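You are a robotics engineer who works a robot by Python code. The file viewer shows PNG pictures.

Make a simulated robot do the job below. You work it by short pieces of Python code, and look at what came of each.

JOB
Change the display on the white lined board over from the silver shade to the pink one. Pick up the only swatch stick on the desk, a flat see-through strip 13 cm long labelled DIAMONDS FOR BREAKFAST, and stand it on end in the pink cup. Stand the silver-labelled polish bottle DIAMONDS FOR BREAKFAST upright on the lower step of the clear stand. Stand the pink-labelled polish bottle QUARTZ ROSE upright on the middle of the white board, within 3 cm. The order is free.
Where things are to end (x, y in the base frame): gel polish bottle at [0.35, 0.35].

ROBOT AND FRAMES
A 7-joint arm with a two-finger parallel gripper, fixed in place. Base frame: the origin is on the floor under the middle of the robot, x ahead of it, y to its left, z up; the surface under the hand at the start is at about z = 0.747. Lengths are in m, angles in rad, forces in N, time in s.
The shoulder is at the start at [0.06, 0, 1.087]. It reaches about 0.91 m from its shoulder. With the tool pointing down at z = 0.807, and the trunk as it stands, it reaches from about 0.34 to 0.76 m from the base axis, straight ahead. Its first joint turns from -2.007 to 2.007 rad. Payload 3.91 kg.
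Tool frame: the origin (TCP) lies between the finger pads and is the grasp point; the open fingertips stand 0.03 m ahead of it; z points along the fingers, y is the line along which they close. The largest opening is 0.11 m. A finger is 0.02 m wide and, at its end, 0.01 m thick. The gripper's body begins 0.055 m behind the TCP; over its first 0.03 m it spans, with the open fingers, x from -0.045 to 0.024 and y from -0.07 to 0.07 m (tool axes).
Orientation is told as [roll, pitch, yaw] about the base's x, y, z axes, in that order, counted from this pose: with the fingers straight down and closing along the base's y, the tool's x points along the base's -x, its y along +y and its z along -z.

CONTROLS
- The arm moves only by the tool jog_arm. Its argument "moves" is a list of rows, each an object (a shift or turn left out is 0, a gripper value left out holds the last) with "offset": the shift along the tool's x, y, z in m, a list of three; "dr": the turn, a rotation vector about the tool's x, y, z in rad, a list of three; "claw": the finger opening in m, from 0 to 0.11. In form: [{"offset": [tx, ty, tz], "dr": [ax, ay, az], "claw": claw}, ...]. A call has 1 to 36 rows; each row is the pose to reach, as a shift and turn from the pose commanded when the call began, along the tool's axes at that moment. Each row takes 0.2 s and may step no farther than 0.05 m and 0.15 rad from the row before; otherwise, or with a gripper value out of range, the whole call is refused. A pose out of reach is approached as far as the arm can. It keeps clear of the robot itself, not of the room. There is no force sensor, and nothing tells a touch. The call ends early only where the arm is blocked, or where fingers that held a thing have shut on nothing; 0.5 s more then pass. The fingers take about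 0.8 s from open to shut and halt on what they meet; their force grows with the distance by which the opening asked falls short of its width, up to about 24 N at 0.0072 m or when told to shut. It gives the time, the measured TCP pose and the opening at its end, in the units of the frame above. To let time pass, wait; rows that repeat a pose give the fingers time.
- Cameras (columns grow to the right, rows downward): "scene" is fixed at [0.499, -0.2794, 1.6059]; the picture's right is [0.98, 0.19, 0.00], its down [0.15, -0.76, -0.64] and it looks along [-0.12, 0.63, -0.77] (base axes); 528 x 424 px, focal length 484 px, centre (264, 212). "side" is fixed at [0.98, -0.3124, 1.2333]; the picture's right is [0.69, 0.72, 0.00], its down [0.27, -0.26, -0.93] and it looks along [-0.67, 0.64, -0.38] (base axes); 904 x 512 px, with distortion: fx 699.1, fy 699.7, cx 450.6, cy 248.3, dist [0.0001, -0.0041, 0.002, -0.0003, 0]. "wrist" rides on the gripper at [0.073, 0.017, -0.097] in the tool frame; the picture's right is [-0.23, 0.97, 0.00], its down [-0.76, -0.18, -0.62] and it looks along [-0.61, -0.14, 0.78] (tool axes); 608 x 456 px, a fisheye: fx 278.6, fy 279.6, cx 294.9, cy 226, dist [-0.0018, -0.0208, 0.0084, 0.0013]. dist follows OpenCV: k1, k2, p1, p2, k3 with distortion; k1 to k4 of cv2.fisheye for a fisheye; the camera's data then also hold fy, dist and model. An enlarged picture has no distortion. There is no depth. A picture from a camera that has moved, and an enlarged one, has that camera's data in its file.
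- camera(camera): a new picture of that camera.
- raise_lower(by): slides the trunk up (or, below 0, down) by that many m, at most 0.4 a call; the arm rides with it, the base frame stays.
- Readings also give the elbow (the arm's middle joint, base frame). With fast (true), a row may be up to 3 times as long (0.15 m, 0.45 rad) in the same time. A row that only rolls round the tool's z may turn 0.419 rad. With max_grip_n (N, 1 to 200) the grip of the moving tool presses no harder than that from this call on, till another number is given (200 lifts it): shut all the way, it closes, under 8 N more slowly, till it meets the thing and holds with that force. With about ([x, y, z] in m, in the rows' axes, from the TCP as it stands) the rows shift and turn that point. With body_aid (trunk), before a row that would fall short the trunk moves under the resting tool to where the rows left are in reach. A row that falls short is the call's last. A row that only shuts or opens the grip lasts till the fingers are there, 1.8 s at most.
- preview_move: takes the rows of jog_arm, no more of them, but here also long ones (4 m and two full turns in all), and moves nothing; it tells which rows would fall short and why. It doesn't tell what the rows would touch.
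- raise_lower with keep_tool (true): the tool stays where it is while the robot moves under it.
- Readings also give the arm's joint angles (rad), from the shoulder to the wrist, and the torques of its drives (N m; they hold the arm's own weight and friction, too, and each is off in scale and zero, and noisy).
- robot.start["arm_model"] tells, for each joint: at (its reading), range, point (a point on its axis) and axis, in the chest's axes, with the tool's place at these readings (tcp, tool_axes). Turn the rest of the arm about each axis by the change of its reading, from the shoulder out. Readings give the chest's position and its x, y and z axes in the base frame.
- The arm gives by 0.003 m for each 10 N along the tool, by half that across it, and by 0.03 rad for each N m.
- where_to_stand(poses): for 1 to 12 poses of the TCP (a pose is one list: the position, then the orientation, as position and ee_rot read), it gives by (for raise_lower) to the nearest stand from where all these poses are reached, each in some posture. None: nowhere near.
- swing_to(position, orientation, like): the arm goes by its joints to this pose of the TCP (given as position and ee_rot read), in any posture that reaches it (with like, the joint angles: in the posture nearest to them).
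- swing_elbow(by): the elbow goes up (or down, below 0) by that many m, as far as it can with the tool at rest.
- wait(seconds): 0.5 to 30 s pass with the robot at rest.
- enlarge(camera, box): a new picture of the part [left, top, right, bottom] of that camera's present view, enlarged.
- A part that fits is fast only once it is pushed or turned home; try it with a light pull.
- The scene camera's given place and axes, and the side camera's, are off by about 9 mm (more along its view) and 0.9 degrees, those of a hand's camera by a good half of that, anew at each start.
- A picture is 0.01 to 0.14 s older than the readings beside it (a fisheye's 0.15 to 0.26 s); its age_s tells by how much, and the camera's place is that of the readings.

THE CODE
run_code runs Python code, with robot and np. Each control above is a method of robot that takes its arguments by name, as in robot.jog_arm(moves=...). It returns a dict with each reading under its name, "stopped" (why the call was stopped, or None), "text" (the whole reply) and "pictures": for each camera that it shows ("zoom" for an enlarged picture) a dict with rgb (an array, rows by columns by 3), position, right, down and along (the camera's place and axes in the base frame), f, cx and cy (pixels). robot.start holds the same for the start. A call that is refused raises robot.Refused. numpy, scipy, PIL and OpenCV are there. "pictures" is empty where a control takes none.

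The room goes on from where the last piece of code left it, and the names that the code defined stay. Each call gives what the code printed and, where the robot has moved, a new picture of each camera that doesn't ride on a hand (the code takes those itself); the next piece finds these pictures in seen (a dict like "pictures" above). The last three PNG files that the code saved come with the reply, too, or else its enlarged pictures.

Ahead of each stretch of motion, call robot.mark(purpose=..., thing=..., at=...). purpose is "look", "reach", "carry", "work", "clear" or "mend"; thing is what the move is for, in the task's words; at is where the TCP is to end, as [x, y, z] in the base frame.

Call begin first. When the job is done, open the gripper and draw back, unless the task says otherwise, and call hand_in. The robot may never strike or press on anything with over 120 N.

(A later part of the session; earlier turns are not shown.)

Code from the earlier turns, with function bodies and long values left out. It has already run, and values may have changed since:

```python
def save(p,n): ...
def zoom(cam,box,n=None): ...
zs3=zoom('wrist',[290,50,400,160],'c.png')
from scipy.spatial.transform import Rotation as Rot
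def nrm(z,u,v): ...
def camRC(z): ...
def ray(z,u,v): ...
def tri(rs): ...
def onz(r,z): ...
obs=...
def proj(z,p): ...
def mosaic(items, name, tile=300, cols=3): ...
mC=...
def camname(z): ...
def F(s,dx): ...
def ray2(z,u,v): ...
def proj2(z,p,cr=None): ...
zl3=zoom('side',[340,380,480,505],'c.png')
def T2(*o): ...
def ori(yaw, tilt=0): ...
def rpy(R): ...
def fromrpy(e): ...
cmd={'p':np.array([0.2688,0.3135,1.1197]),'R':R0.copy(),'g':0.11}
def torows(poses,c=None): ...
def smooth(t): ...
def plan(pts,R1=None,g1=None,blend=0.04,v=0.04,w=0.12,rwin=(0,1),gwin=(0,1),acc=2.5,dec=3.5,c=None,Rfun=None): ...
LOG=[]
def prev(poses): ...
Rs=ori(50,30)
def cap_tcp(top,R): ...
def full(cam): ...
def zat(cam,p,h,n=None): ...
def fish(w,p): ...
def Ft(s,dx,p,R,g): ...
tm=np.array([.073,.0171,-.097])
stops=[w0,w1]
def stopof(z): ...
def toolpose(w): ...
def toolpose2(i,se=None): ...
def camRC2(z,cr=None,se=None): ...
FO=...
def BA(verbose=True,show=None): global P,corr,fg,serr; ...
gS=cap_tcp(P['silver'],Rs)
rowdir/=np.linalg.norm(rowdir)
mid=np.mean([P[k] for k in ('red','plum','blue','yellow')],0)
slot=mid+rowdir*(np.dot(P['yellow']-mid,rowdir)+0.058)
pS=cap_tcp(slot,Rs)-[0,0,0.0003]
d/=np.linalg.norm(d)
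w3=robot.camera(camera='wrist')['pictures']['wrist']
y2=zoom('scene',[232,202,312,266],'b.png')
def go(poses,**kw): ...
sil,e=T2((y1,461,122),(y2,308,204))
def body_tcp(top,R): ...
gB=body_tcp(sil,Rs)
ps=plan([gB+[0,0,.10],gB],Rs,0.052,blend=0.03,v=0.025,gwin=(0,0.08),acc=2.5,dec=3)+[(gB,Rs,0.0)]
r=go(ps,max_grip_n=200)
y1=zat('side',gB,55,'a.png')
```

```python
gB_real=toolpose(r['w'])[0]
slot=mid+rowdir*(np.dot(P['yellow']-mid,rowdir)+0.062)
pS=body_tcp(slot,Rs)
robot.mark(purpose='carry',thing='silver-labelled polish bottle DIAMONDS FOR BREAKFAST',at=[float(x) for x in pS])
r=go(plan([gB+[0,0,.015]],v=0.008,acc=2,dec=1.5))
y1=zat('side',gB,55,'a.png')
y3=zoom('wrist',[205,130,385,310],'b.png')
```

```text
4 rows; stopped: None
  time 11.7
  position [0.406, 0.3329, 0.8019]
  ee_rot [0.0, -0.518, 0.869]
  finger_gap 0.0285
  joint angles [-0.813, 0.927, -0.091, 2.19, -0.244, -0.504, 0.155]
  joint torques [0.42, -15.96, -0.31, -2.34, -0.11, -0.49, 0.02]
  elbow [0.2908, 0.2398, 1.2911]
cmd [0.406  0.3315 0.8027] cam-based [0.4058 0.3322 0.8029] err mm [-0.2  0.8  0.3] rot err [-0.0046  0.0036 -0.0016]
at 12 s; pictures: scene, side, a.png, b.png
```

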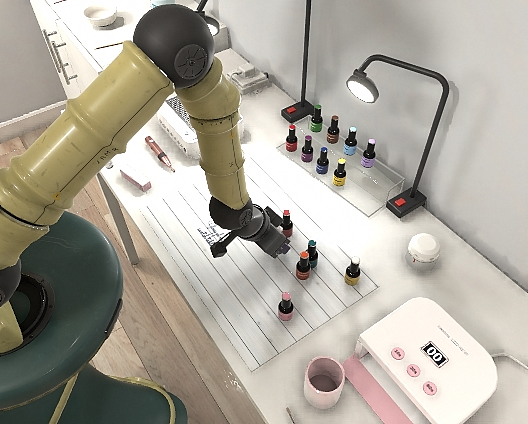

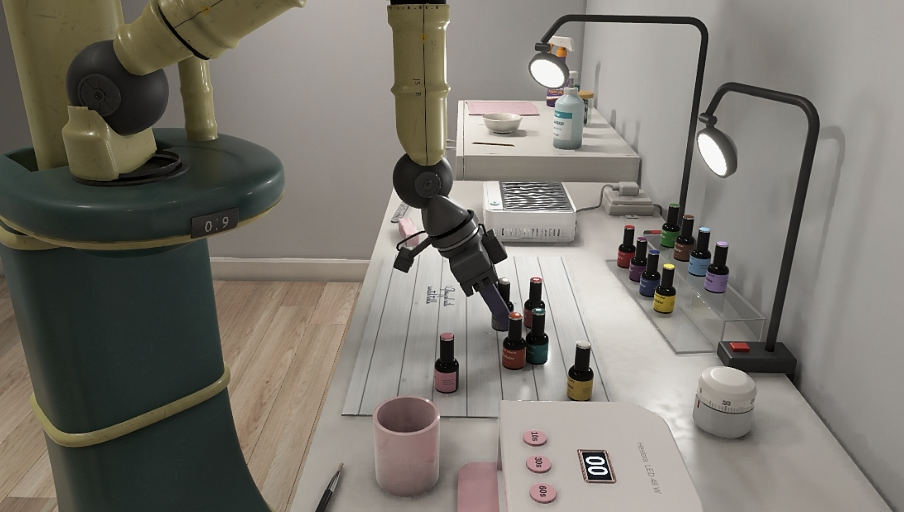

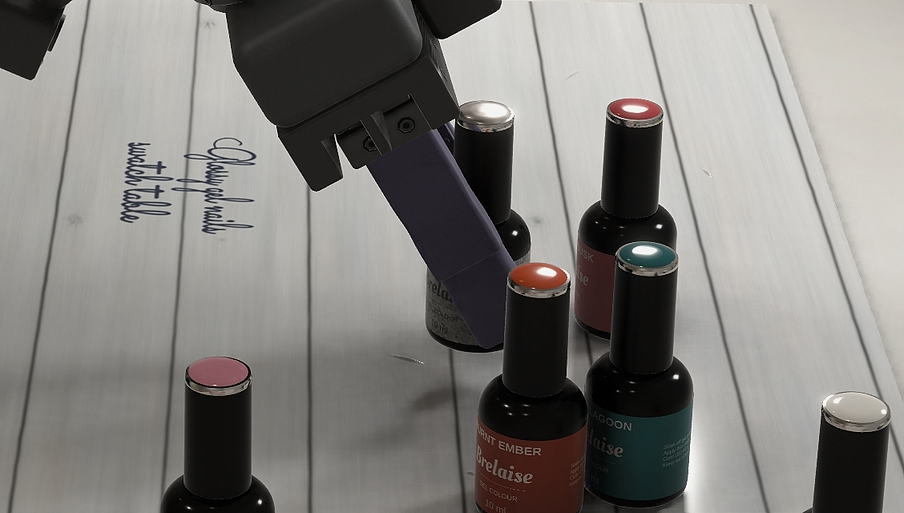

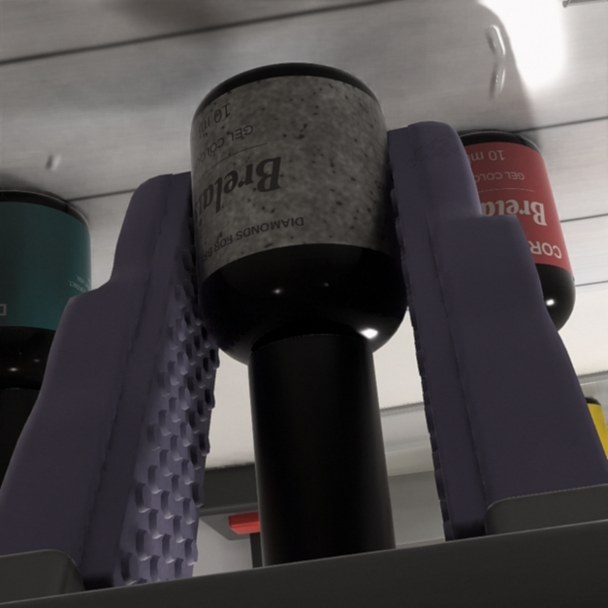

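```python
pS[2]=0.7874
d=pS-gB; d[2]=0; d/=np.linalg.norm(d)
ps=plan([gB+[0,0,.10],gB+d*0.10+[0,0,.10],pS+[0,0,.055],pS],blend=[.03,.04,.028],v=0.032,dec=4.5)
for p,R,g in ps:
    b=p-gB+sil; c=p+R@tm; print(b-sil,round(np.linalg.norm((b-P['coral'])[:2]),3),'cam',round(np.linalg.norm((c-P['coral'])[:2]),3),round(c[2],3))
```

```text
[0.     0.     0.0211] 0.059 cam 0.17 0.856
[0.     0.     0.0396] 0.059 cam 0.17 0.875
[0.     0.     0.0687] 0.059 cam 0.17 0.904
[0.0072 0.0089 0.0956] 0.049 cam 0.159 0.931
[0.0261 0.0321 0.1   ] 0.032 cam 0.129 0.935
[0.0455 0.056  0.0997] 0.038 cam 0.098 0.935
[0.0647 0.0797 0.0968] 0.061 cam 0.068 0.932
[0.0836 0.103  0.0905] 0.088 cam 0.039 0.926
[0.1022 0.1258 0.082 ] 0.116 cam 0.014 0.917
[0.1208 0.1487 0.0735] 0.145 cam 0.025 0.909
[0.1394 0.1716 0.0649] 0.174 cam 0.053 0.9
[0.1561 0.1922 0.0521] 0.2 cam 0.079 0.887
[0.1616 0.1989 0.0304] 0.209 cam 0.087 0.866
[0.1616 0.1989 0.0133] 0.209 cam 0.087 0.849
[0.1616 0.1989 0.0031] 0.209 cam 0.087 0.838
[ 0.1616  0.1989 -0.0003] 0.209 cam 0.087 0.835
at 12 s; pictures: none, as the robot has not moved
```

```python
robot.mark(purpose='carry',thing='silver-labelled polish bottle DIAMONDS FOR BREAKFAST',at=[float(x) for x in pS])
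r=go(ps)
y1=zat('side',pS,60,'a.png')
y3=zoom('wrist',[205,130,385,310],'b.png')
y2=zat('scene',pS,45,'c.png')
```

```text
16 rows; stopped: None
  time 15.3
  position [0.5686, 0.5293, 0.7878]
  ee_rot [0.002, -0.526, 0.87]
  finger_gap 0.0285
  joint angles [-0.717, 1.297, 0.168, 1.058, -0.319, 0.279, 0.136]
  joint torques [0.14, -20.81, 1.81, -8.47, -0.09, -0.55, -0.03]
  elbow [0.3458, 0.258, 1.1564]
cmd [0.5676 0.5304 0.7874] cam-based [0.5681 0.5298 0.7873] err mm [ 0.5 -0.6 -0.1] rot err [ 0.0022 -0.0009 -0.0031]
at 15 s; pictures: scene, side, a.png, b.png, c.png
```

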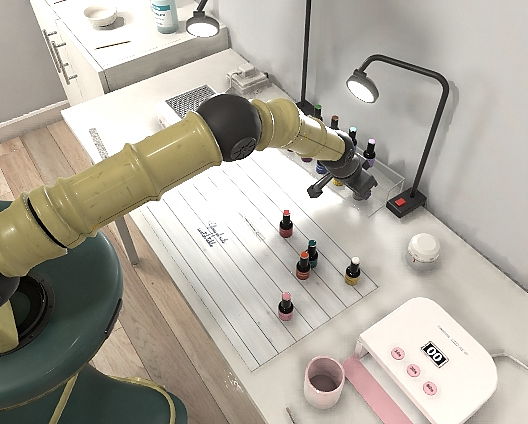

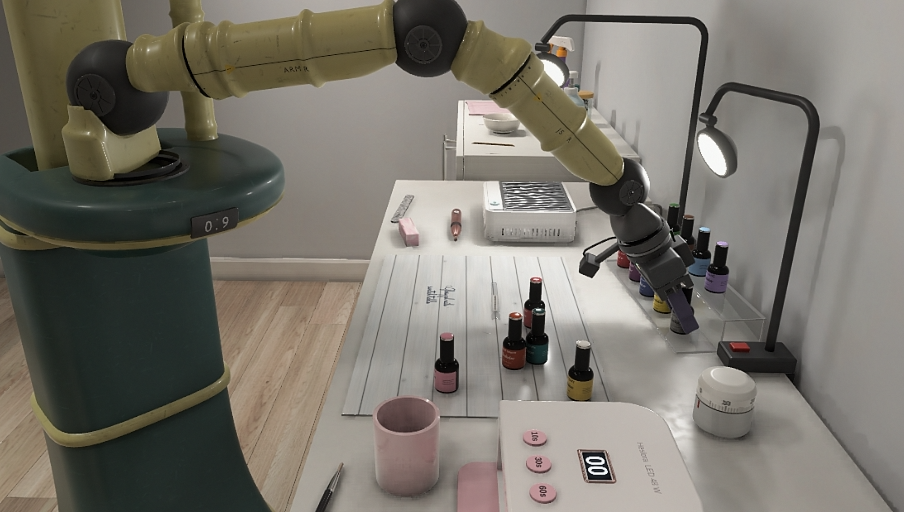

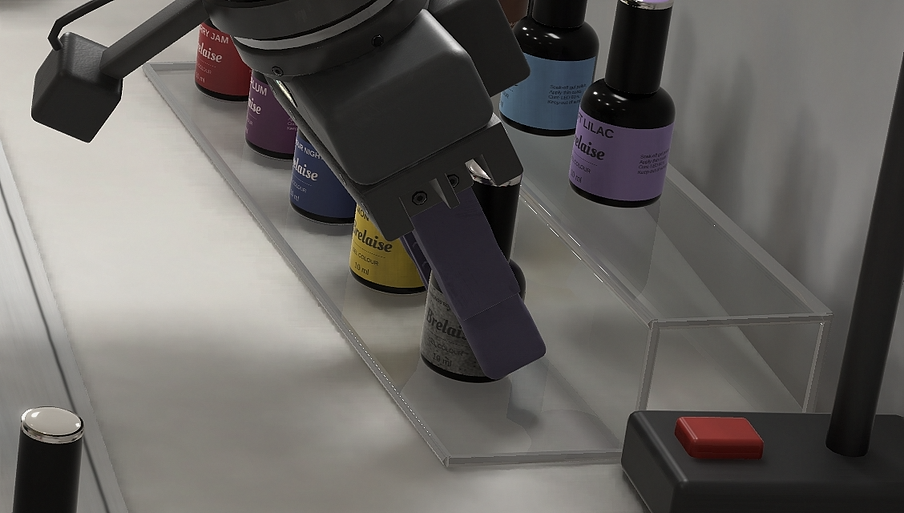

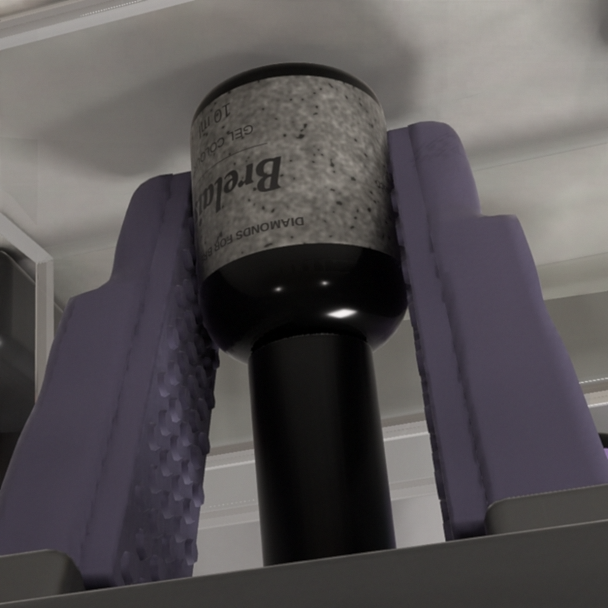

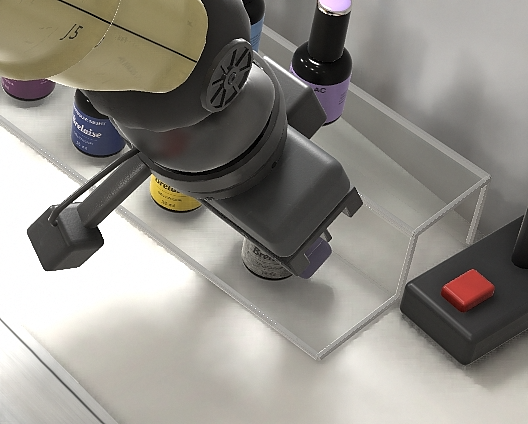

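```python
zt=0.7498
H=onz(ray2(zs3,466,174),zt); N=onz(ray2(zs3,272,433),zt); TIP=onz(ray2(zs3,232,487),zt)
u=(TIP-H)/np.linalg.norm(TIP-H); print(H,N,TIP,np.linalg.norm(TIP-H),np.linalg.norm(N-H),np.degrees(np.arctan2(u[1],u[0])))
yawk=np.degrees(np.arctan2(u[1],u[0]))+180
Rk=ori(yawk)
gK=H+u*0.092; gK[2]=0.7487+0.03
preK=gK+[0,0,.018]
cup=T2((mC[5],755,423),(zl3,437,143))[0]; print(cup)
Rc=ori(150,-73)
prev([(pS-0.1*Rs[:,2],Rs,.045),(gK+[0,0,.11],Rk,.03),(gK,Rk,.03),(gK+[0,0,.12],Rk,.03),(np.array([0.54,0.05,0.94]),Rc,.03),(np.array([0.54,0.05,0.845]),Rc,.03),(np.array([0.45,0.19,0.9]),ori(150),.05),(np.array([0.45,0.19,0.79]),ori(150),.05)])
robot.mark(purpose='clear',thing='silver-labelled polish bottle DIAMONDS FOR BREAKFAST',at=[float(x) for x in pS-0.1*Rs[:,2]])
cmd_open=dict(cmd,g=0.046)
ps=[(cmd['p'].copy(),Rs,0.046)]+plan([pS-0.1*Rs[:,2]],c=cmd_open,v=0.035,acc=2.5,dec=1.0)
r=go(ps)
if not r['stopped']:
    robot.mark(purpose='reach',thing='swatch stick',at=[float(x) for x in gK])
    ps=plan([gK+[0,0,.115],preK],Rk,0.028,blend=0.045,rwin=(0,.72),gwin=(.2,.6))
    r=go(ps)
w4=r['w']; save(w4,'a.png')
y1=zat('side',gK-[0,0,.02],42,'b.png')
y3=zoom('wrist',[225,120,385,280],'c.png')
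```

```text
[0.2818 0.4587 0.7498] [0.355  0.3837 0.7498] [0.373  0.3655 0.7498] 0.13038990946347473 0.10483646548858788 -45.60042957874542
[0.5362 0.0546 0.8202]
every row is in reach
6 rows; stopped: None
  time 17.1
  position [0.5369, 0.4917, 0.8741]
  ee_rot [0.002, -0.528, 0.868]
  finger_gap 0.0467
  joint angles [-0.707, 1.012, 0.141, 1.419, -0.305, 0.197, 0.164]
  joint torques [0.38, -19.07, 1.65, -7.93, -0.12, -0.5, -0.01]
  elbow [0.3213, 0.2286, 1.2614]
cmd [0.5354 0.4921 0.874 ] cam-based [0.5357 0.4903 0.874 ] err mm [ 0.3 -1.8 -0. ] rot err [ 0.002  -0.0017 -0.0017]
18 rows; stopped: None
  time 21.2
  position [0.3446, 0.3936, 0.7981]
  ee_rot [0.002, -0.002, 2.346]
  finger_gap 0.0297
  joint angles [-0.613, 1.021, 0.469, 1.819, -0.876, 0.524, -0.67]
  joint torques [-0.78, -16.5, 3.53, -4.44, -0.13, -0.13, 0.03]
  elbow [0.3347, 0.2142, 1.2609]
cmd [0.3461 0.393  0.7967] cam-based [0.3448 0.3937 0.7975] err mm [-1.3  0.7  0.8] rot err [-0.0005  0.0047  0.0015]
at 21 s; pictures: scene, side, a.png, b.png, c.png
```

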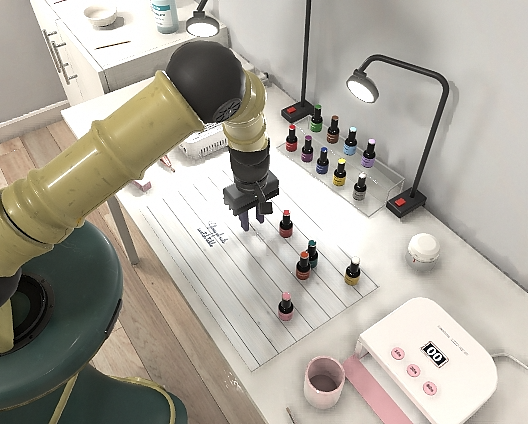

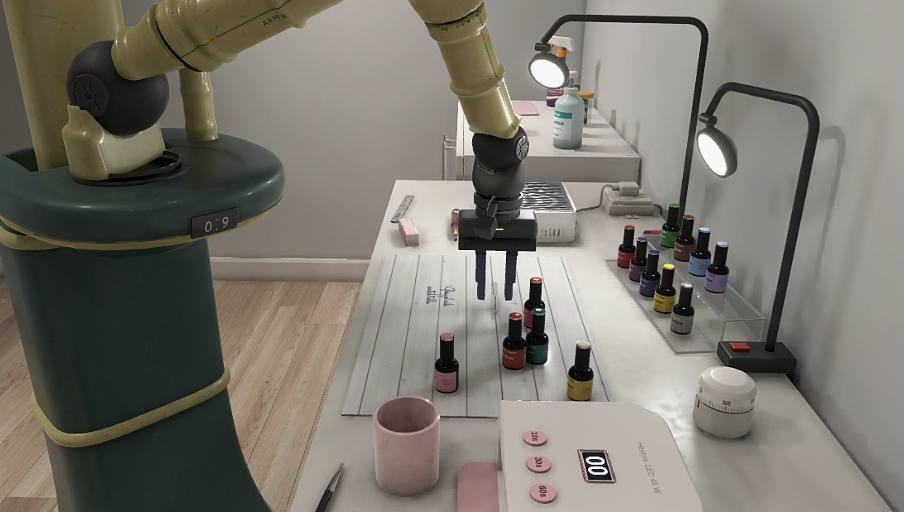

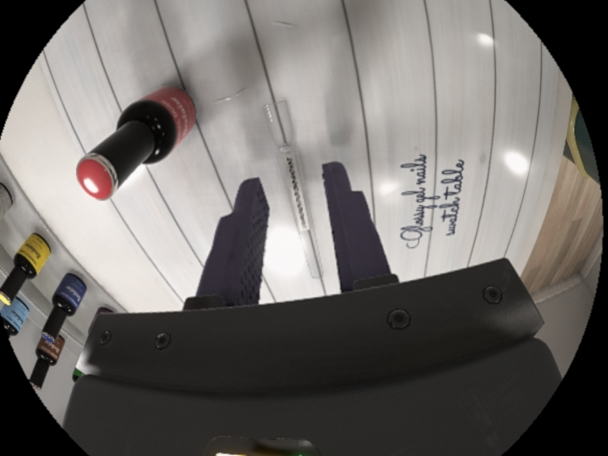

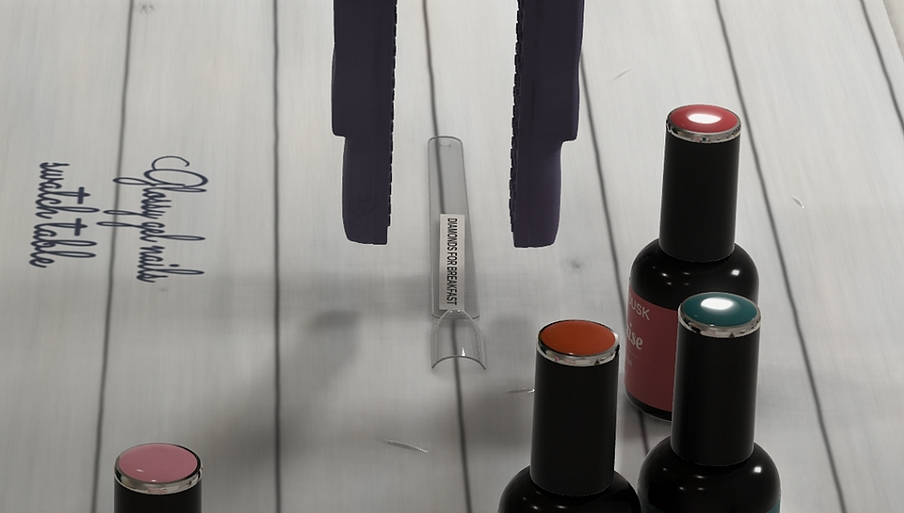

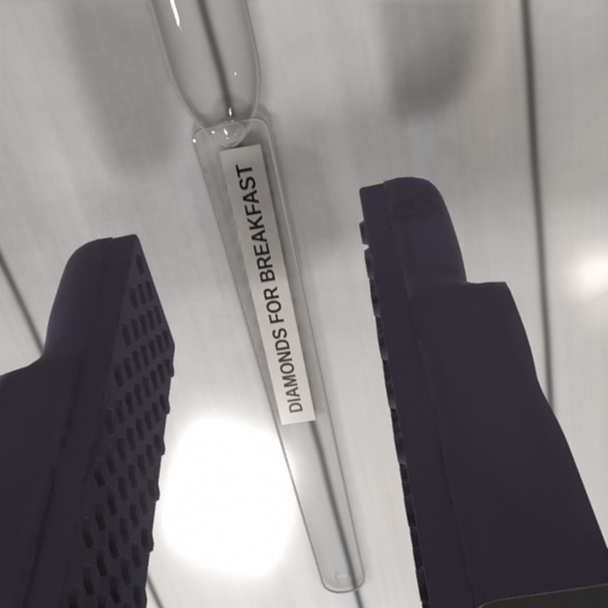

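```python
stops.append(w4)
yk1,yk3=y1,y3
for k,a,b in [('l1',(315,420),(440,214)),('l2',(281,424),(464.5,214)),('l3',(261,144),(439.5,309)),('l4',(220,151),(464,309))]:
    obs[k]+=[(yk3,)+a,(yk1,)+b]
FO+=[(2,.0297,-1,1,yk3,137,234),(2,.0297,-1,-1,yk3,175,346),(2,.0297,1,1,yk3,359,188),(2,.0297,1,1,yk1,387,244),(2,.0297,-1,1,yk1,514.5,247)]
BA(show=['silver','pink','coral','B1','B2','B3','B4','l1','l2','l3','l4'])
print(toolpose2(2)[0],cmd['p'],Rot.from_matrix(toolpose2(2)[1]@cmd['R'].T).as_rotvec())
y5=zoom('wrist',[255,92,320,168],'a.png')
y6=zat('side',N,18,'b.png')
y7=zat('scene',N,22,'c.png')
```

```text
scene [ 0.91 -0.15  1.02] [ 5.6 -5.4 -0.7]
side [ 0.26  0.52 -0.22] [-3.   4.1  1.8]
wrist [-0.08  0.31 -0.37] [-0.3 -1.3  6.9]
fg [-0.0003  0.0009  0.    ] serr {0: array([-0.0001,  0.0012,  0.0002, -0.0001,  0.0003, -0.0006]), 1: array([ 0.0008, -0.0023, -0.    ,  0.0004, -0.0001,  0.0011]), 2: array([-0.0002, -0.    ,  0.0002, -0.0002, -0.0002, -0.0001])}
silver [0.4112 0.3376 0.821 ] [0.1, 0.2, 0.1, 0.1]
pink [0.4496 0.1933 0.821 ] [0.1, 0.2, 0.5, 0.3]
coral [0.4191 0.3961 0.8211] [0.3, 0.2, 0.2]
B1 [0.0671 0.4065 0.7493] [0.3, 0.3]
B2 [0.4061 0.0676 0.7492] [0.2, 0.1, 0.3]
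B3 [0.6318 0.2924 0.7492] [0.0]
B4 [0.2933 0.6326 0.7492] [0.1, 0.1, 0.1]
l1 [0.3147 0.4229 0.751 ] [0.2, 0.2, 0.1, 0.4, 0.0]
l2 [0.319  0.4275 0.751 ] [0.3, 0.3, 0.0, 0.1, 0.1]
l3 [0.3508 0.3835 0.7509] [0.6, 0.5, 0.2, 0.1, 0.1]
l4 [0.3553 0.3877 0.751 ] [0.2, 0.1, 0.1, 0.2, 0.2]
[0.3, 0.3, 0.2, 0.3, 0.2, 0.3, 0.3, 0.2, 0.2, 0.2, 0.4, 0.2, 0.7, 0.3, 0.2, 0.1, 0.2, 0.4]
sd [0.0006 0.0006 0.0008]
[0.3446 0.3936 0.7975] [0.3461 0.393  0.7967] [-0.0007  0.0046  0.0017]
at 21 s; pictures: a.png, b.png, c.png
```

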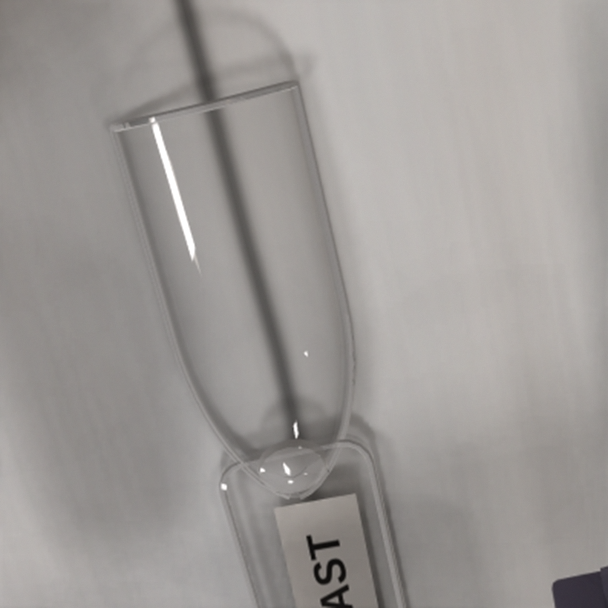

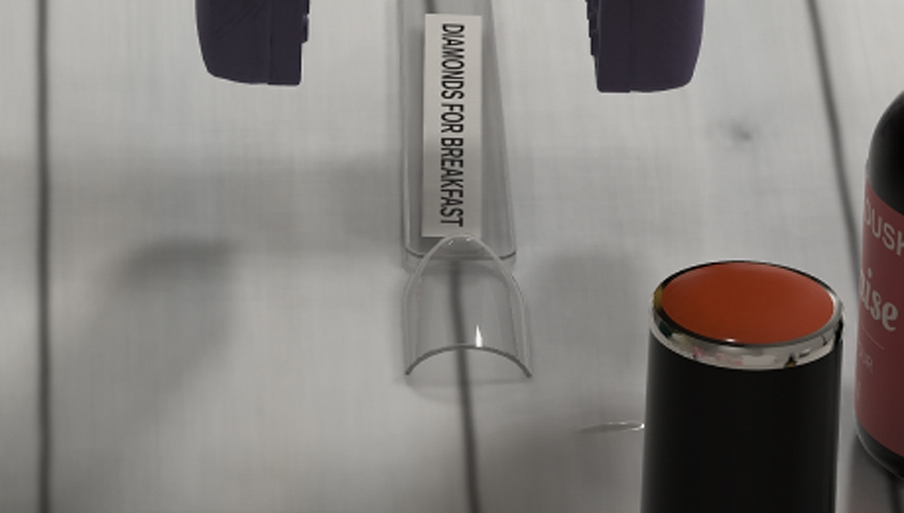

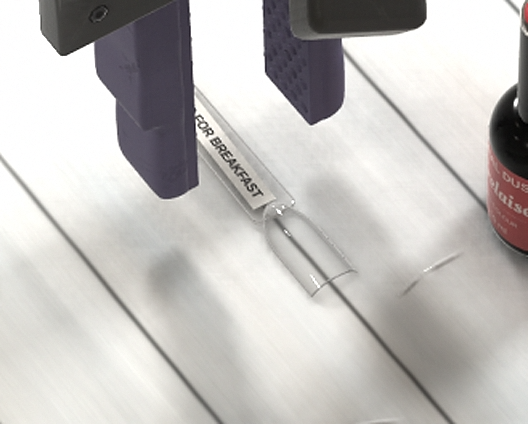

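```python
zt=0.7507
a=onz(ray2(yk3,192,137),zt); b=onz(ray2(yk3,268,124),zt); N2=(a+b)/2; H=onz(ray2(yk3,344,592),zt)
u=(N2-H)/np.linalg.norm(N2-H); print(N2,H,np.linalg.norm(a-b),np.linalg.norm(N2-H),np.degrees(np.arctan2(u[1],u[0]))+180,yawk)
gK=N2-u*0.013; gK[2]=0.7492+0.03-0.0002
bias=toolpose2(2)[0]-cmd['p']; print(gK,bias)
robot.mark(purpose='reach',thing='swatch stick',at=[float(x) for x in gK])
r=go(plan([gK-bias*[.8,.8,.7]],g1=0.021,v=0.009,acc=1,dec=2.5,gwin=(0,.5)))
y6=zat('side',N,18,'b.png')
y3=zoom('wrist',[225,120,385,280],'c.png')
y7=zat('scene',N,22,'a.png')
for s in (-1,1):
    for dz in (0,.001): print(s,dz,[proj2(z,toolpose(r['w'])[0]*[1,1,0]+[0,0,.7492+dz]+Rk@np.array([.0097,s*(r['finger_gap']/2+.0009),0])).round(1) for z in (y6,y7)])
```

```text
[0.3556 0.3842 0.7507] [0.2825 0.4599 0.7507] 0.011407197785671667 0.1052778045604846 133.9644868953788 134.39957042125457
[0.3466 0.3935 0.779 ] [-0.0016  0.0006  0.0008]
4 rows; stopped: None
  time 22.2
  position [0.3473, 0.3935, 0.7801]
  ee_rot [0.002, -0.002, 2.346]
  finger_gap 0.0213
  joint angles [-0.625, 1.059, 0.445, 1.798, -0.892, 0.503, -0.661]
  joint torques [-1.31, -15.47, 3.72, -4.0, -0.13, -0.45, 0.01]
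  elbow [0.3373, 0.2229, 1.2468]
cmd [0.3479 0.393  0.7785] cam-based [0.3473 0.3928 0.7804] err mm [-0.6 -0.2  1.9] rot err [-0.0004  0.0034 -0.0009]
-1 0 [array([570.7, 257.1]), array([311.4, 186. ])]
-1 0.001 [array([571.1, 248.6]), array([311.3, 183.4])]
1 0 [array([350.1, 252.9]), array([229.2, 230. ])]
1 0.001 [array([350.3, 244.4]), array([229.1, 227.4])]
at 22 s; pictures: scene, side, b.png, c.png, a.png
```

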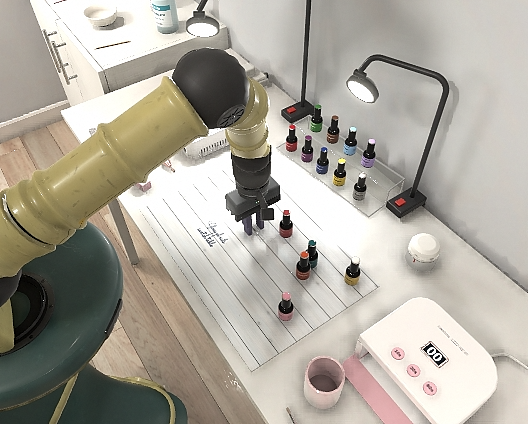

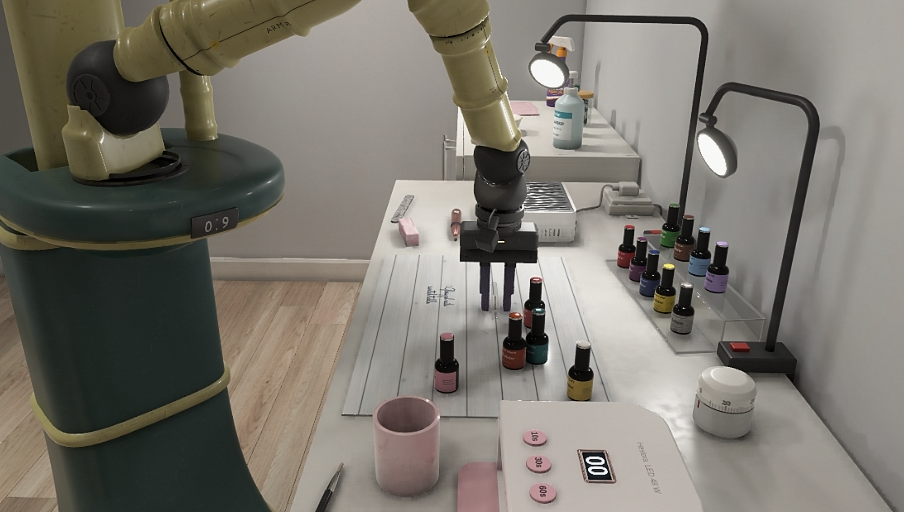

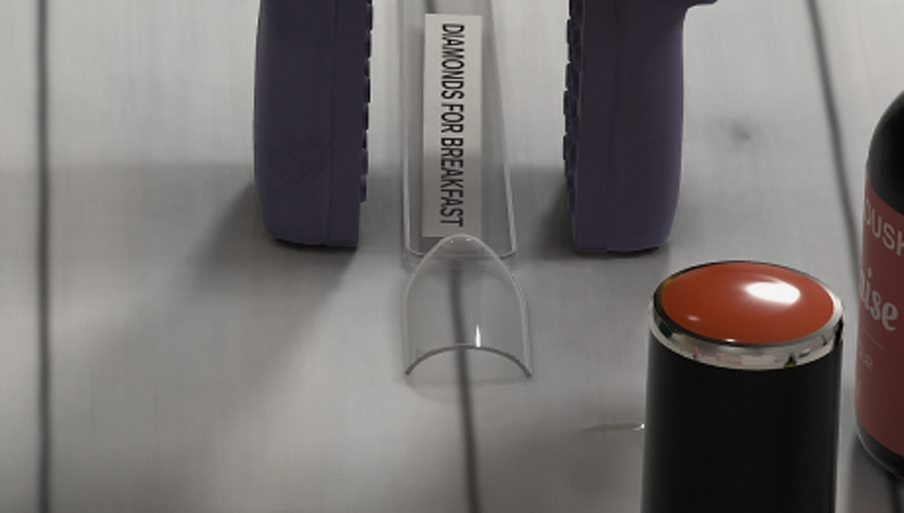

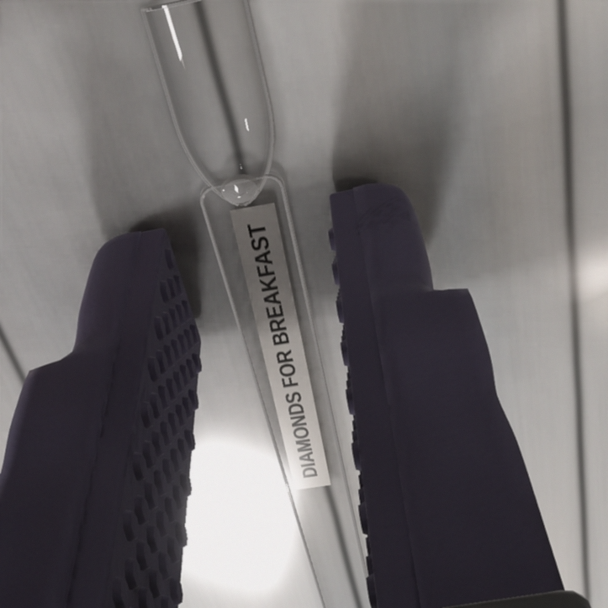

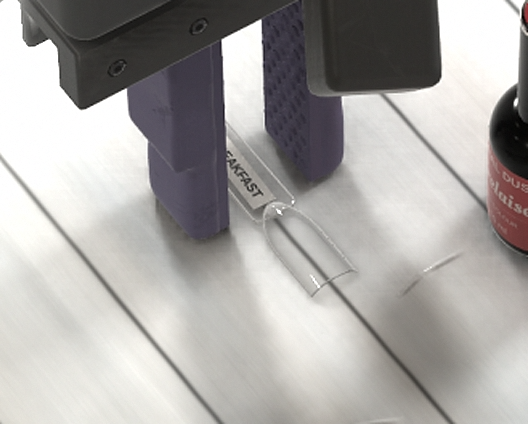

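```python
robot.mark(purpose='reach',thing='swatch stick',at=[float(x) for x in gK])
q=cmd['p']-[0,0,.0007]
r=go([(q,Rk,cmd['g']),(q,Rk,0.0)],max_grip_n=10)
y6=zat('side',N,18,'b.png')
y3=zoom('wrist',[225,120,385,280],'c.png')
y7=zat('scene',N,22,'a.png')
```

```text
2 rows; stopped: None
  time 23.3
  position [0.3468, 0.3936, 0.7801]
  ee_rot [-0.002, 0.0, 2.342]
  finger_gap 0.0105
  joint angles [-0.63, 1.058, 0.44, 1.799, -0.894, 0.497, -0.654]
  joint torques [0.06, -14.86, 3.47, -4.09, -0.06, -0.25, -0.01]
  elbow [0.3363, 0.222, 1.2474]
cmd [0.3479 0.393  0.7778] cam-based [0.3465 0.394  0.7798] err mm [-1.3  1.   2. ] rot err [ 0.0013 -0.0004 -0.002 ]
at 23 s; pictures: scene, side, b.png, c.png, a.png
```

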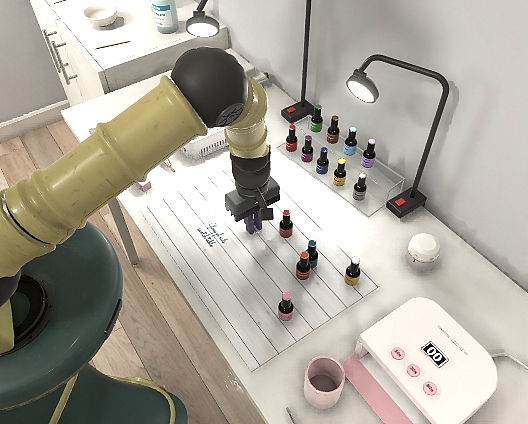

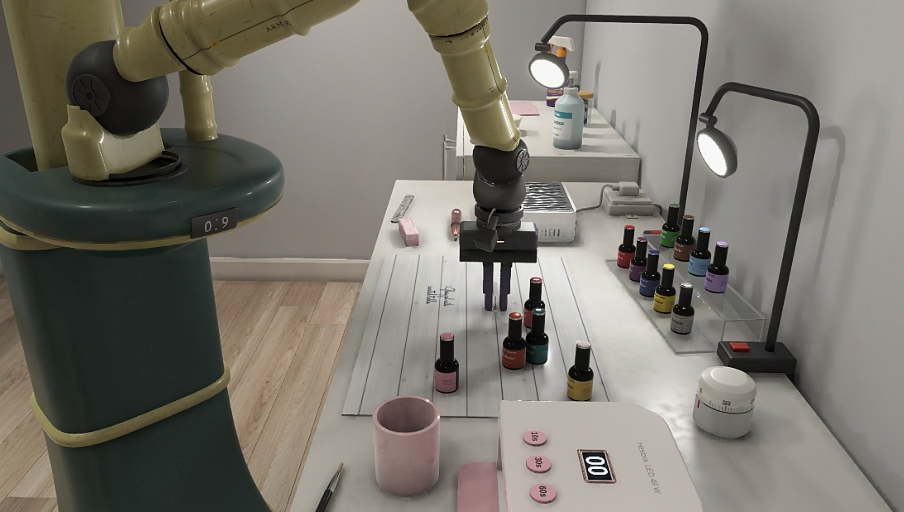

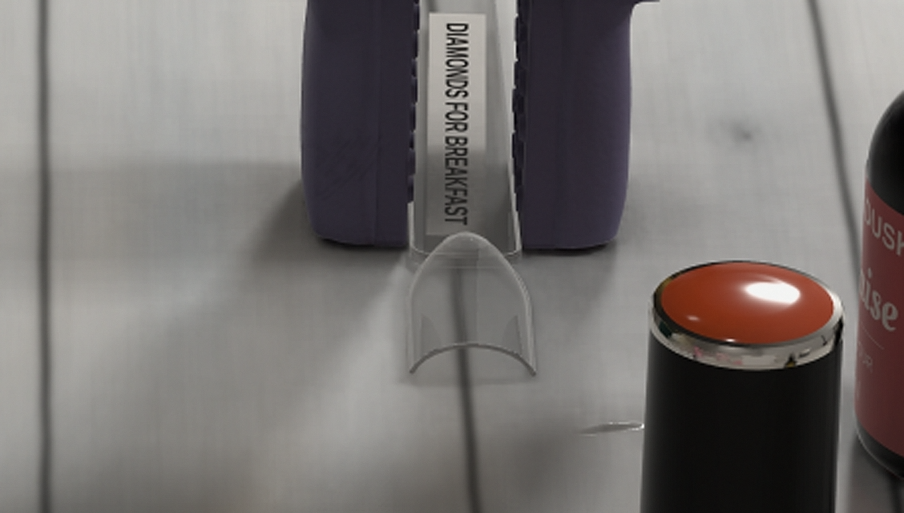

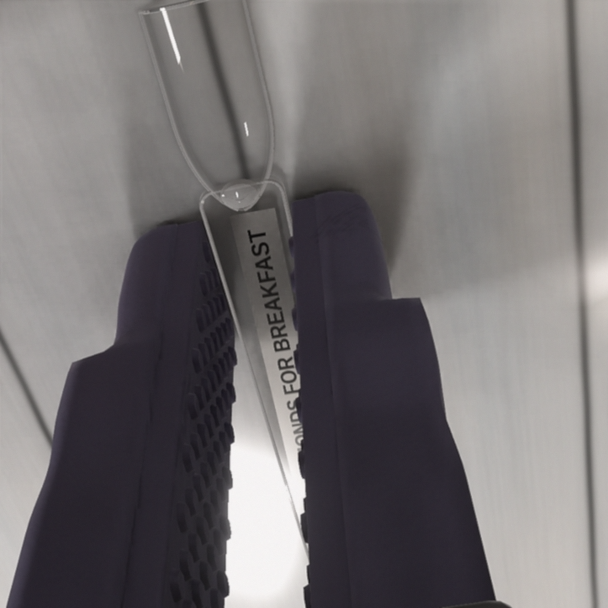

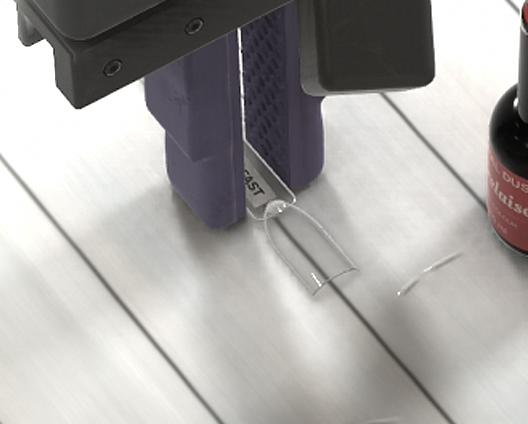

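```python
cup=T2((mC[5],755,423),(zl3,437,143))[0]; print(cup)
robot.mark(purpose='carry',thing='swatch stick',at=[0.53,0.06,0.852])
r=go(plan([cmd['p']+[0,0,.022]],v=0.008,acc=2.5,dec=1.5))
y6=zat('side',N+[0,0,.012],30,'b.png')
y3=zoom('wrist',[215,120,395,330],'c.png')
y7=zat('scene',N+[-.02,.02,.015],32,'a.png')
```

```text
[0.5361 0.0554 0.8206]
5 rows; stopped: None
  time 24.6
  position [0.3482, 0.3928, 0.7991]
  ee_rot [-0.002, 0.001, 2.344]
  finger_gap 0.0104
  joint angles [-0.611, 1.019, 0.468, 1.815, -0.871, 0.525, -0.675]
  joint torques [0.22, -16.76, 3.97, -3.97, -0.05, -0.01, -0.01]
  elbow [0.3359, 0.2137, 1.2598]
cmd [0.3479 0.393  0.7998] cam-based [0.3473 0.3941 0.7994] err mm [-0.5  1.  -0.3] rot err [ 0.0011 -0.0006 -0.0018]
at 25 s; pictures: scene, side, b.png, c.png, a.png
```

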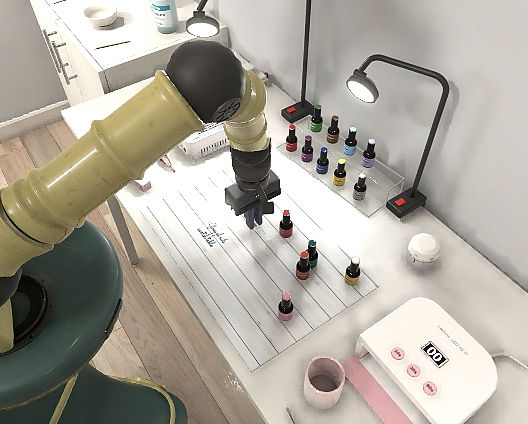

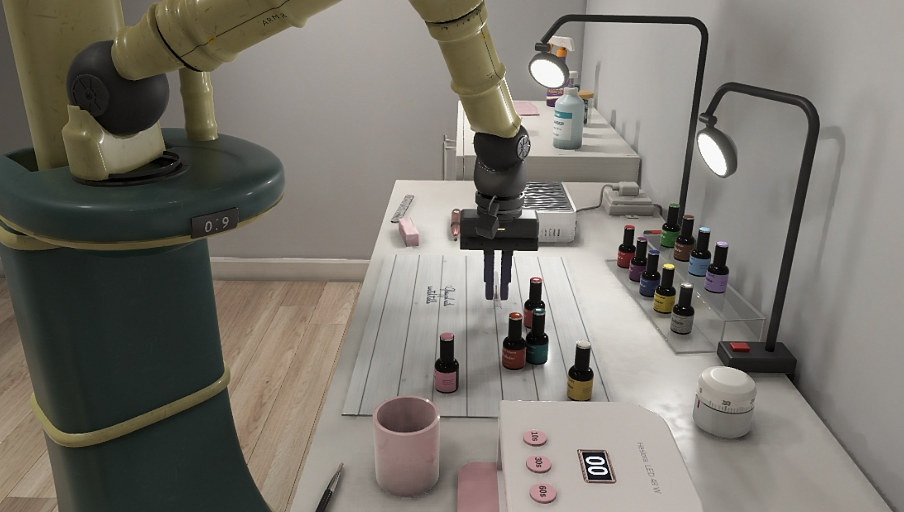

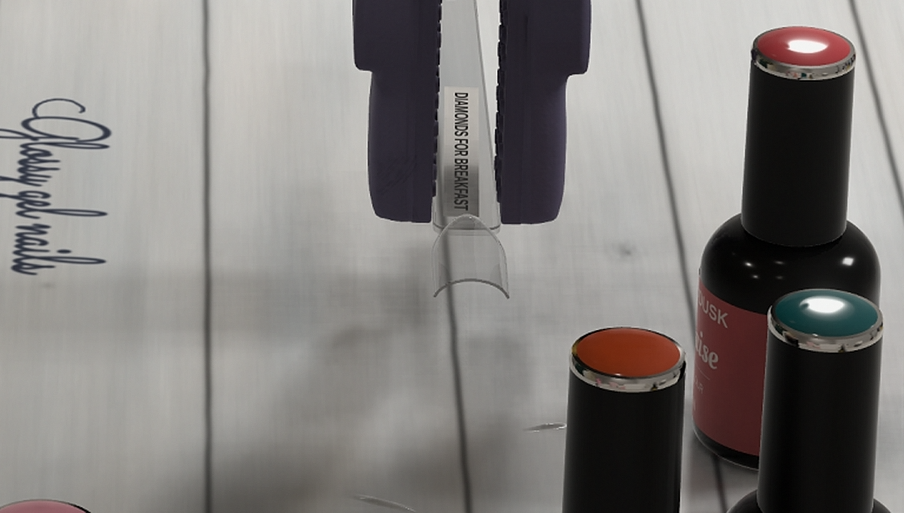

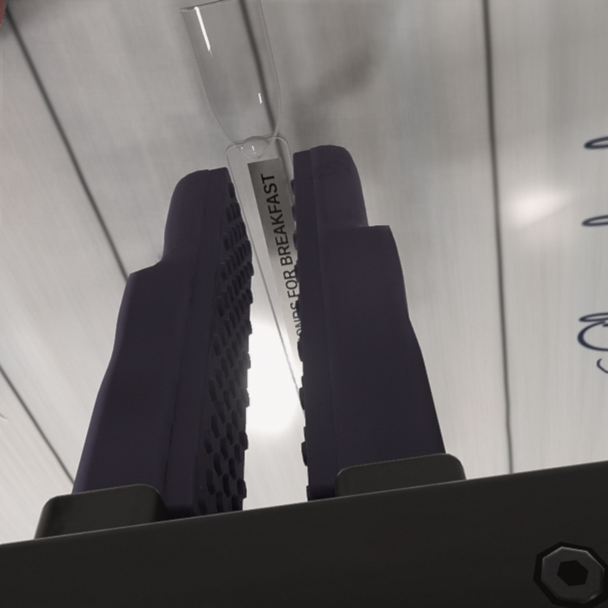

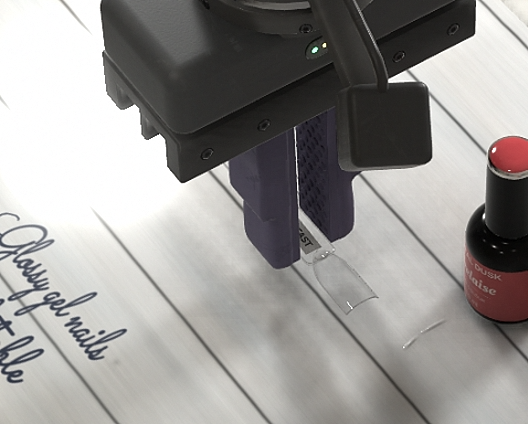

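```python
yawc=150; Rc=ori(yawc,-74)
dl=-np.array([np.cos(np.radians(yawc)),np.sin(np.radians(yawc)),0])
foot_t=np.array([-0.092,0,0.0295])
def foot_tcp(off,z): return np.array([cup[0],cup[1],z])+dl*off-Rc@foot_t
preC=foot_tcp(0.0,0.838); endC=foot_tcp(0.006,0.755); print(preC,endC)
p0=cmd['p']
ps=plan([np.array([p0[0]+.003,p0[1]-.01,0.90]),np.array([0.43,0.235,0.965]),preC+[-.008,.014,0.025],preC],Rc,blend=[.05,.08,.03],v=0.028,w=0.10,rwin=(0.12,0.92),acc=3,dec=4)
for p,R,g in ps:
    f=p+R@foot_t; print(p,f,round(min(np.linalg.norm((f-P[k])[:2]) for k in ('coral','teal','orange','pink')),3))
prev(ps+[(endC,Rc,0.0)])
```

```text
[0.5335 0.0569 0.9346] [0.5387 0.0539 0.8516]
[0.348  0.3926 0.8043] [0.2836 0.4583 0.7748] 0.149
[0.3484 0.3912 0.8181] [0.284  0.457  0.7886] 0.148
[0.3491 0.3889 0.8409] [0.2847 0.4547 0.8114] 0.147
[0.3507 0.3848 0.8681] [0.2865 0.4499 0.8368] 0.143
[0.3561 0.3737 0.8925] [0.293  0.4368 0.8557] 0.133
[0.3657 0.3554 0.9106] [0.3041 0.4158 0.867 ] 0.117
[0.3775 0.3332 0.9219] [0.3184 0.39   0.8707] 0.101
[0.3891 0.3114 0.9314] [0.3333 0.3639 0.8726] 0.092
[0.4001 0.291  0.9402] [0.3481 0.3388 0.8743] 0.091
[0.4109 0.2711 0.9475] [0.3634 0.3139 0.8751] 0.099
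[0.4218 0.2512 0.9533] [0.3794 0.2888 0.875 ] 0.092
[0.4329 0.2313 0.9578] [0.3961 0.2633 0.8744] 0.08
[0.4444 0.2108 0.9609] [0.4137 0.2372 0.8731] 0.057
[0.4565 0.1895 0.9626] [0.4323 0.2101 0.8714] 0.024
[0.4696 0.167  0.9627] [0.4521 0.1817 0.8689] 0.012
[0.4834 0.1432 0.962 ] [0.4727 0.1522 0.8664] 0.047
[0.4973 0.1193 0.9612] [0.4926 0.1235 0.8648] 0.082
[0.5112 0.0955 0.9604] [0.5114 0.0958 0.8638] 0.115
[0.5231 0.075  0.9564] [0.5257 0.0735 0.8598] 0.142
[0.5298 0.0634 0.9462] [0.5324 0.0619 0.8496] 0.155
[0.5326 0.0585 0.9375] [0.5352 0.057  0.8409] 0.161
[0.5335 0.0569 0.9346] [0.5361 0.0554 0.838 ] 0.163
every row is in reach
at 25 s; pictures: scene, side
```

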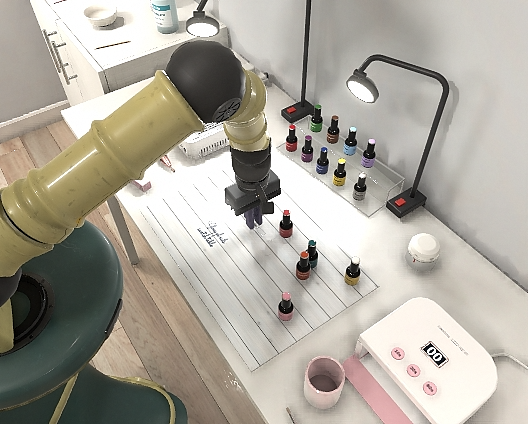

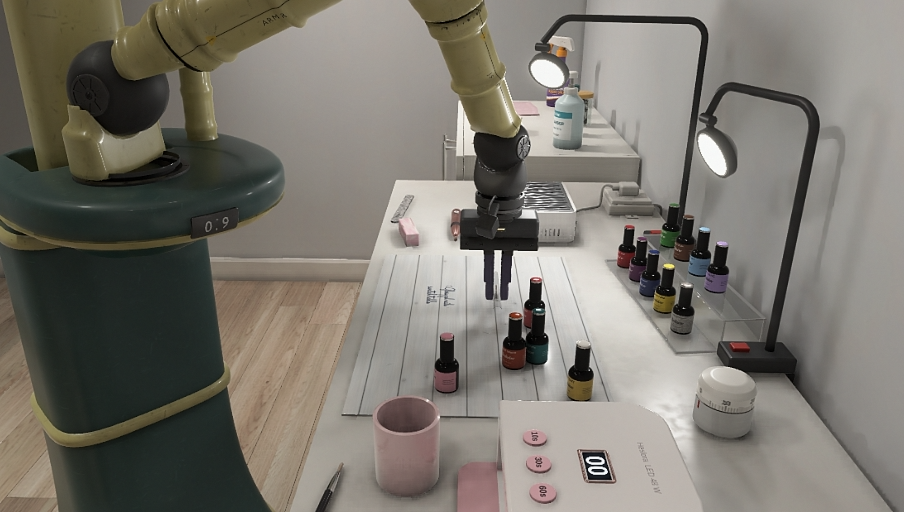

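```python
robot.mark(purpose='carry',thing='swatch stick',at=[float(x) for x in endC])
r=go(ps)
tp,tR=toolpose(r['w']); f=tp+tR@foot_t
y6=zat('side',f+[0,0,.03],85,'b.png')
save(r['w'],'c.png')
y7=zat('scene',f+[0,0,.03],45,'a.png')
print(f,proj2(y6,f),proj2(y7,f))
```

```text
22 rows; stopped: None
  time 29.5
  position [0.5345, 0.0608, 0.9345]
  ee_rot [-0.003, 1.292, 2.616]
  finger_gap 0.0104
  joint angles [-0.579, 0.887, -0.115, 2.32, -2.147, 1.248, 0.106]
  joint torques [0.4, -14.28, -1.57, -2.03, -0.05, 0.88, 0.02]
  elbow [0.3371, 0.1745, 1.3048]
cmd [0.5335 0.0569 0.9346] cam-based [0.5336 0.0588 0.933 ] err mm [ 0.1  1.9 -1.6] rot err [-0.0007  0.0003 -0.0008]
[0.5362 0.0573 0.8364] [456.3938 339.8482] [260.2215 248.2617]
at 29 s; pictures: scene, side, b.png, c.png, a.png
```

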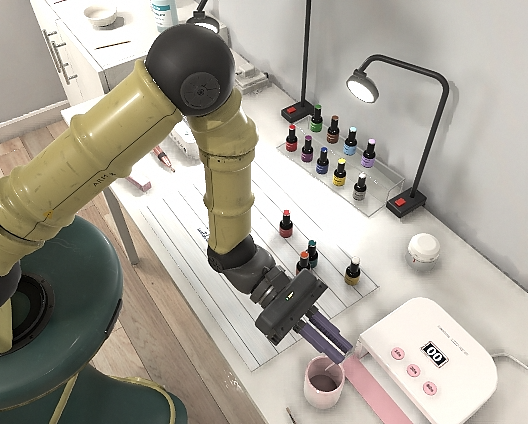

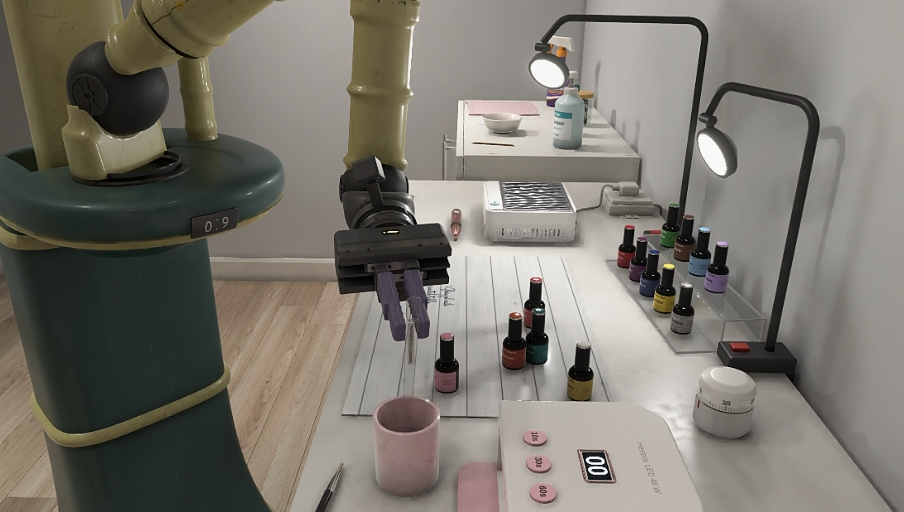

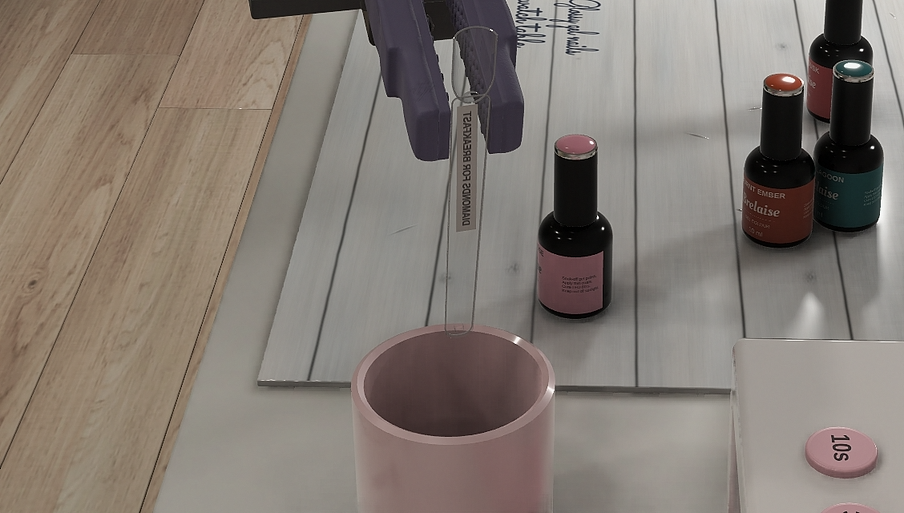

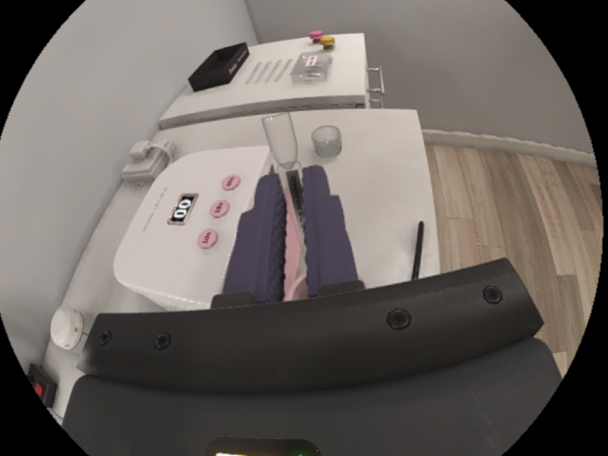

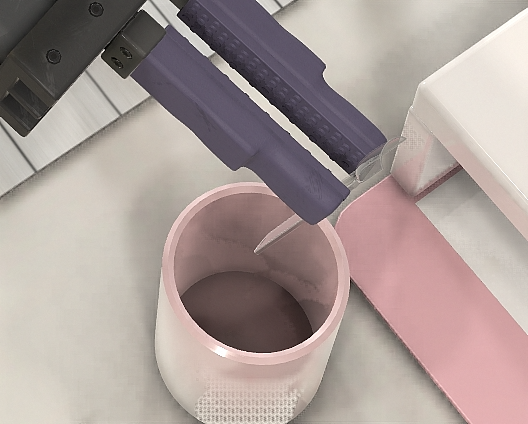

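```python
fm,e=T2((y6,459,336),(y7,257,250)); print(fm,e,fm-f)
arc=[(183,300),(200,280),(235,270),(270,278),(298,300),(312,330)]
for zz in (0.746,0.749,0.752,0.755,0.76,0.765): print(zz,np.array([np.linalg.norm((onz(ray2(y7,*a),zz)-cup)[:2]) for a in arc]))
rim=[(174,275),(200,210),(250,192),(310,222),(337,278),(310,335),(262,353),(205,332)]
print(np.array([np.linalg.norm((onz(ray2(y7,*a),cup[2])-cup)[:2]) for a in rim]))
print('cup foot outer',np.linalg.norm((onz(ray2(zl3,441,480),0.7462)-cup)[:2]))
# clearance of hand to bottles at the end pose
for k in ('pink','orange'): print(k,Rc.T@(P[k]-endC))
print('near rim',Rc.T@(cup-dl*0.033-endC),'far rim',Rc.T@(cup+dl*0.029-endC))
```

```text
[0.5356 0.0575 0.8368] [1.2, 1.2] [-0.0006  0.0002  0.0004]
0.746 [0.0277 0.0298 0.0307 0.0308 0.0304 0.029 ]
0.749 [0.0271 0.0289 0.0295 0.0295 0.0294 0.0284]
0.752 [0.0265 0.028  0.0283 0.0283 0.0284 0.0278]
0.755 [0.026  0.0271 0.027  0.0271 0.0274 0.0272]
0.76 [0.0252 0.0256 0.025  0.025  0.0258 0.0263]
0.765 [0.0246 0.0243 0.023  0.023  0.0242 0.0255]
[0.0289 0.029  0.0293 0.0276 0.0285 0.0283 0.0289 0.0289]
cup foot outer 0.029878340191467425
pink [-0.0699 -0.0761 -0.1328]
orange [-0.0785 -0.173  -0.1629]
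near rim [-0.0397  0.     -0.0261] far rim [-0.0226 -0.      0.0335]
at 29 s; pictures: none, as the robot has not moved
```

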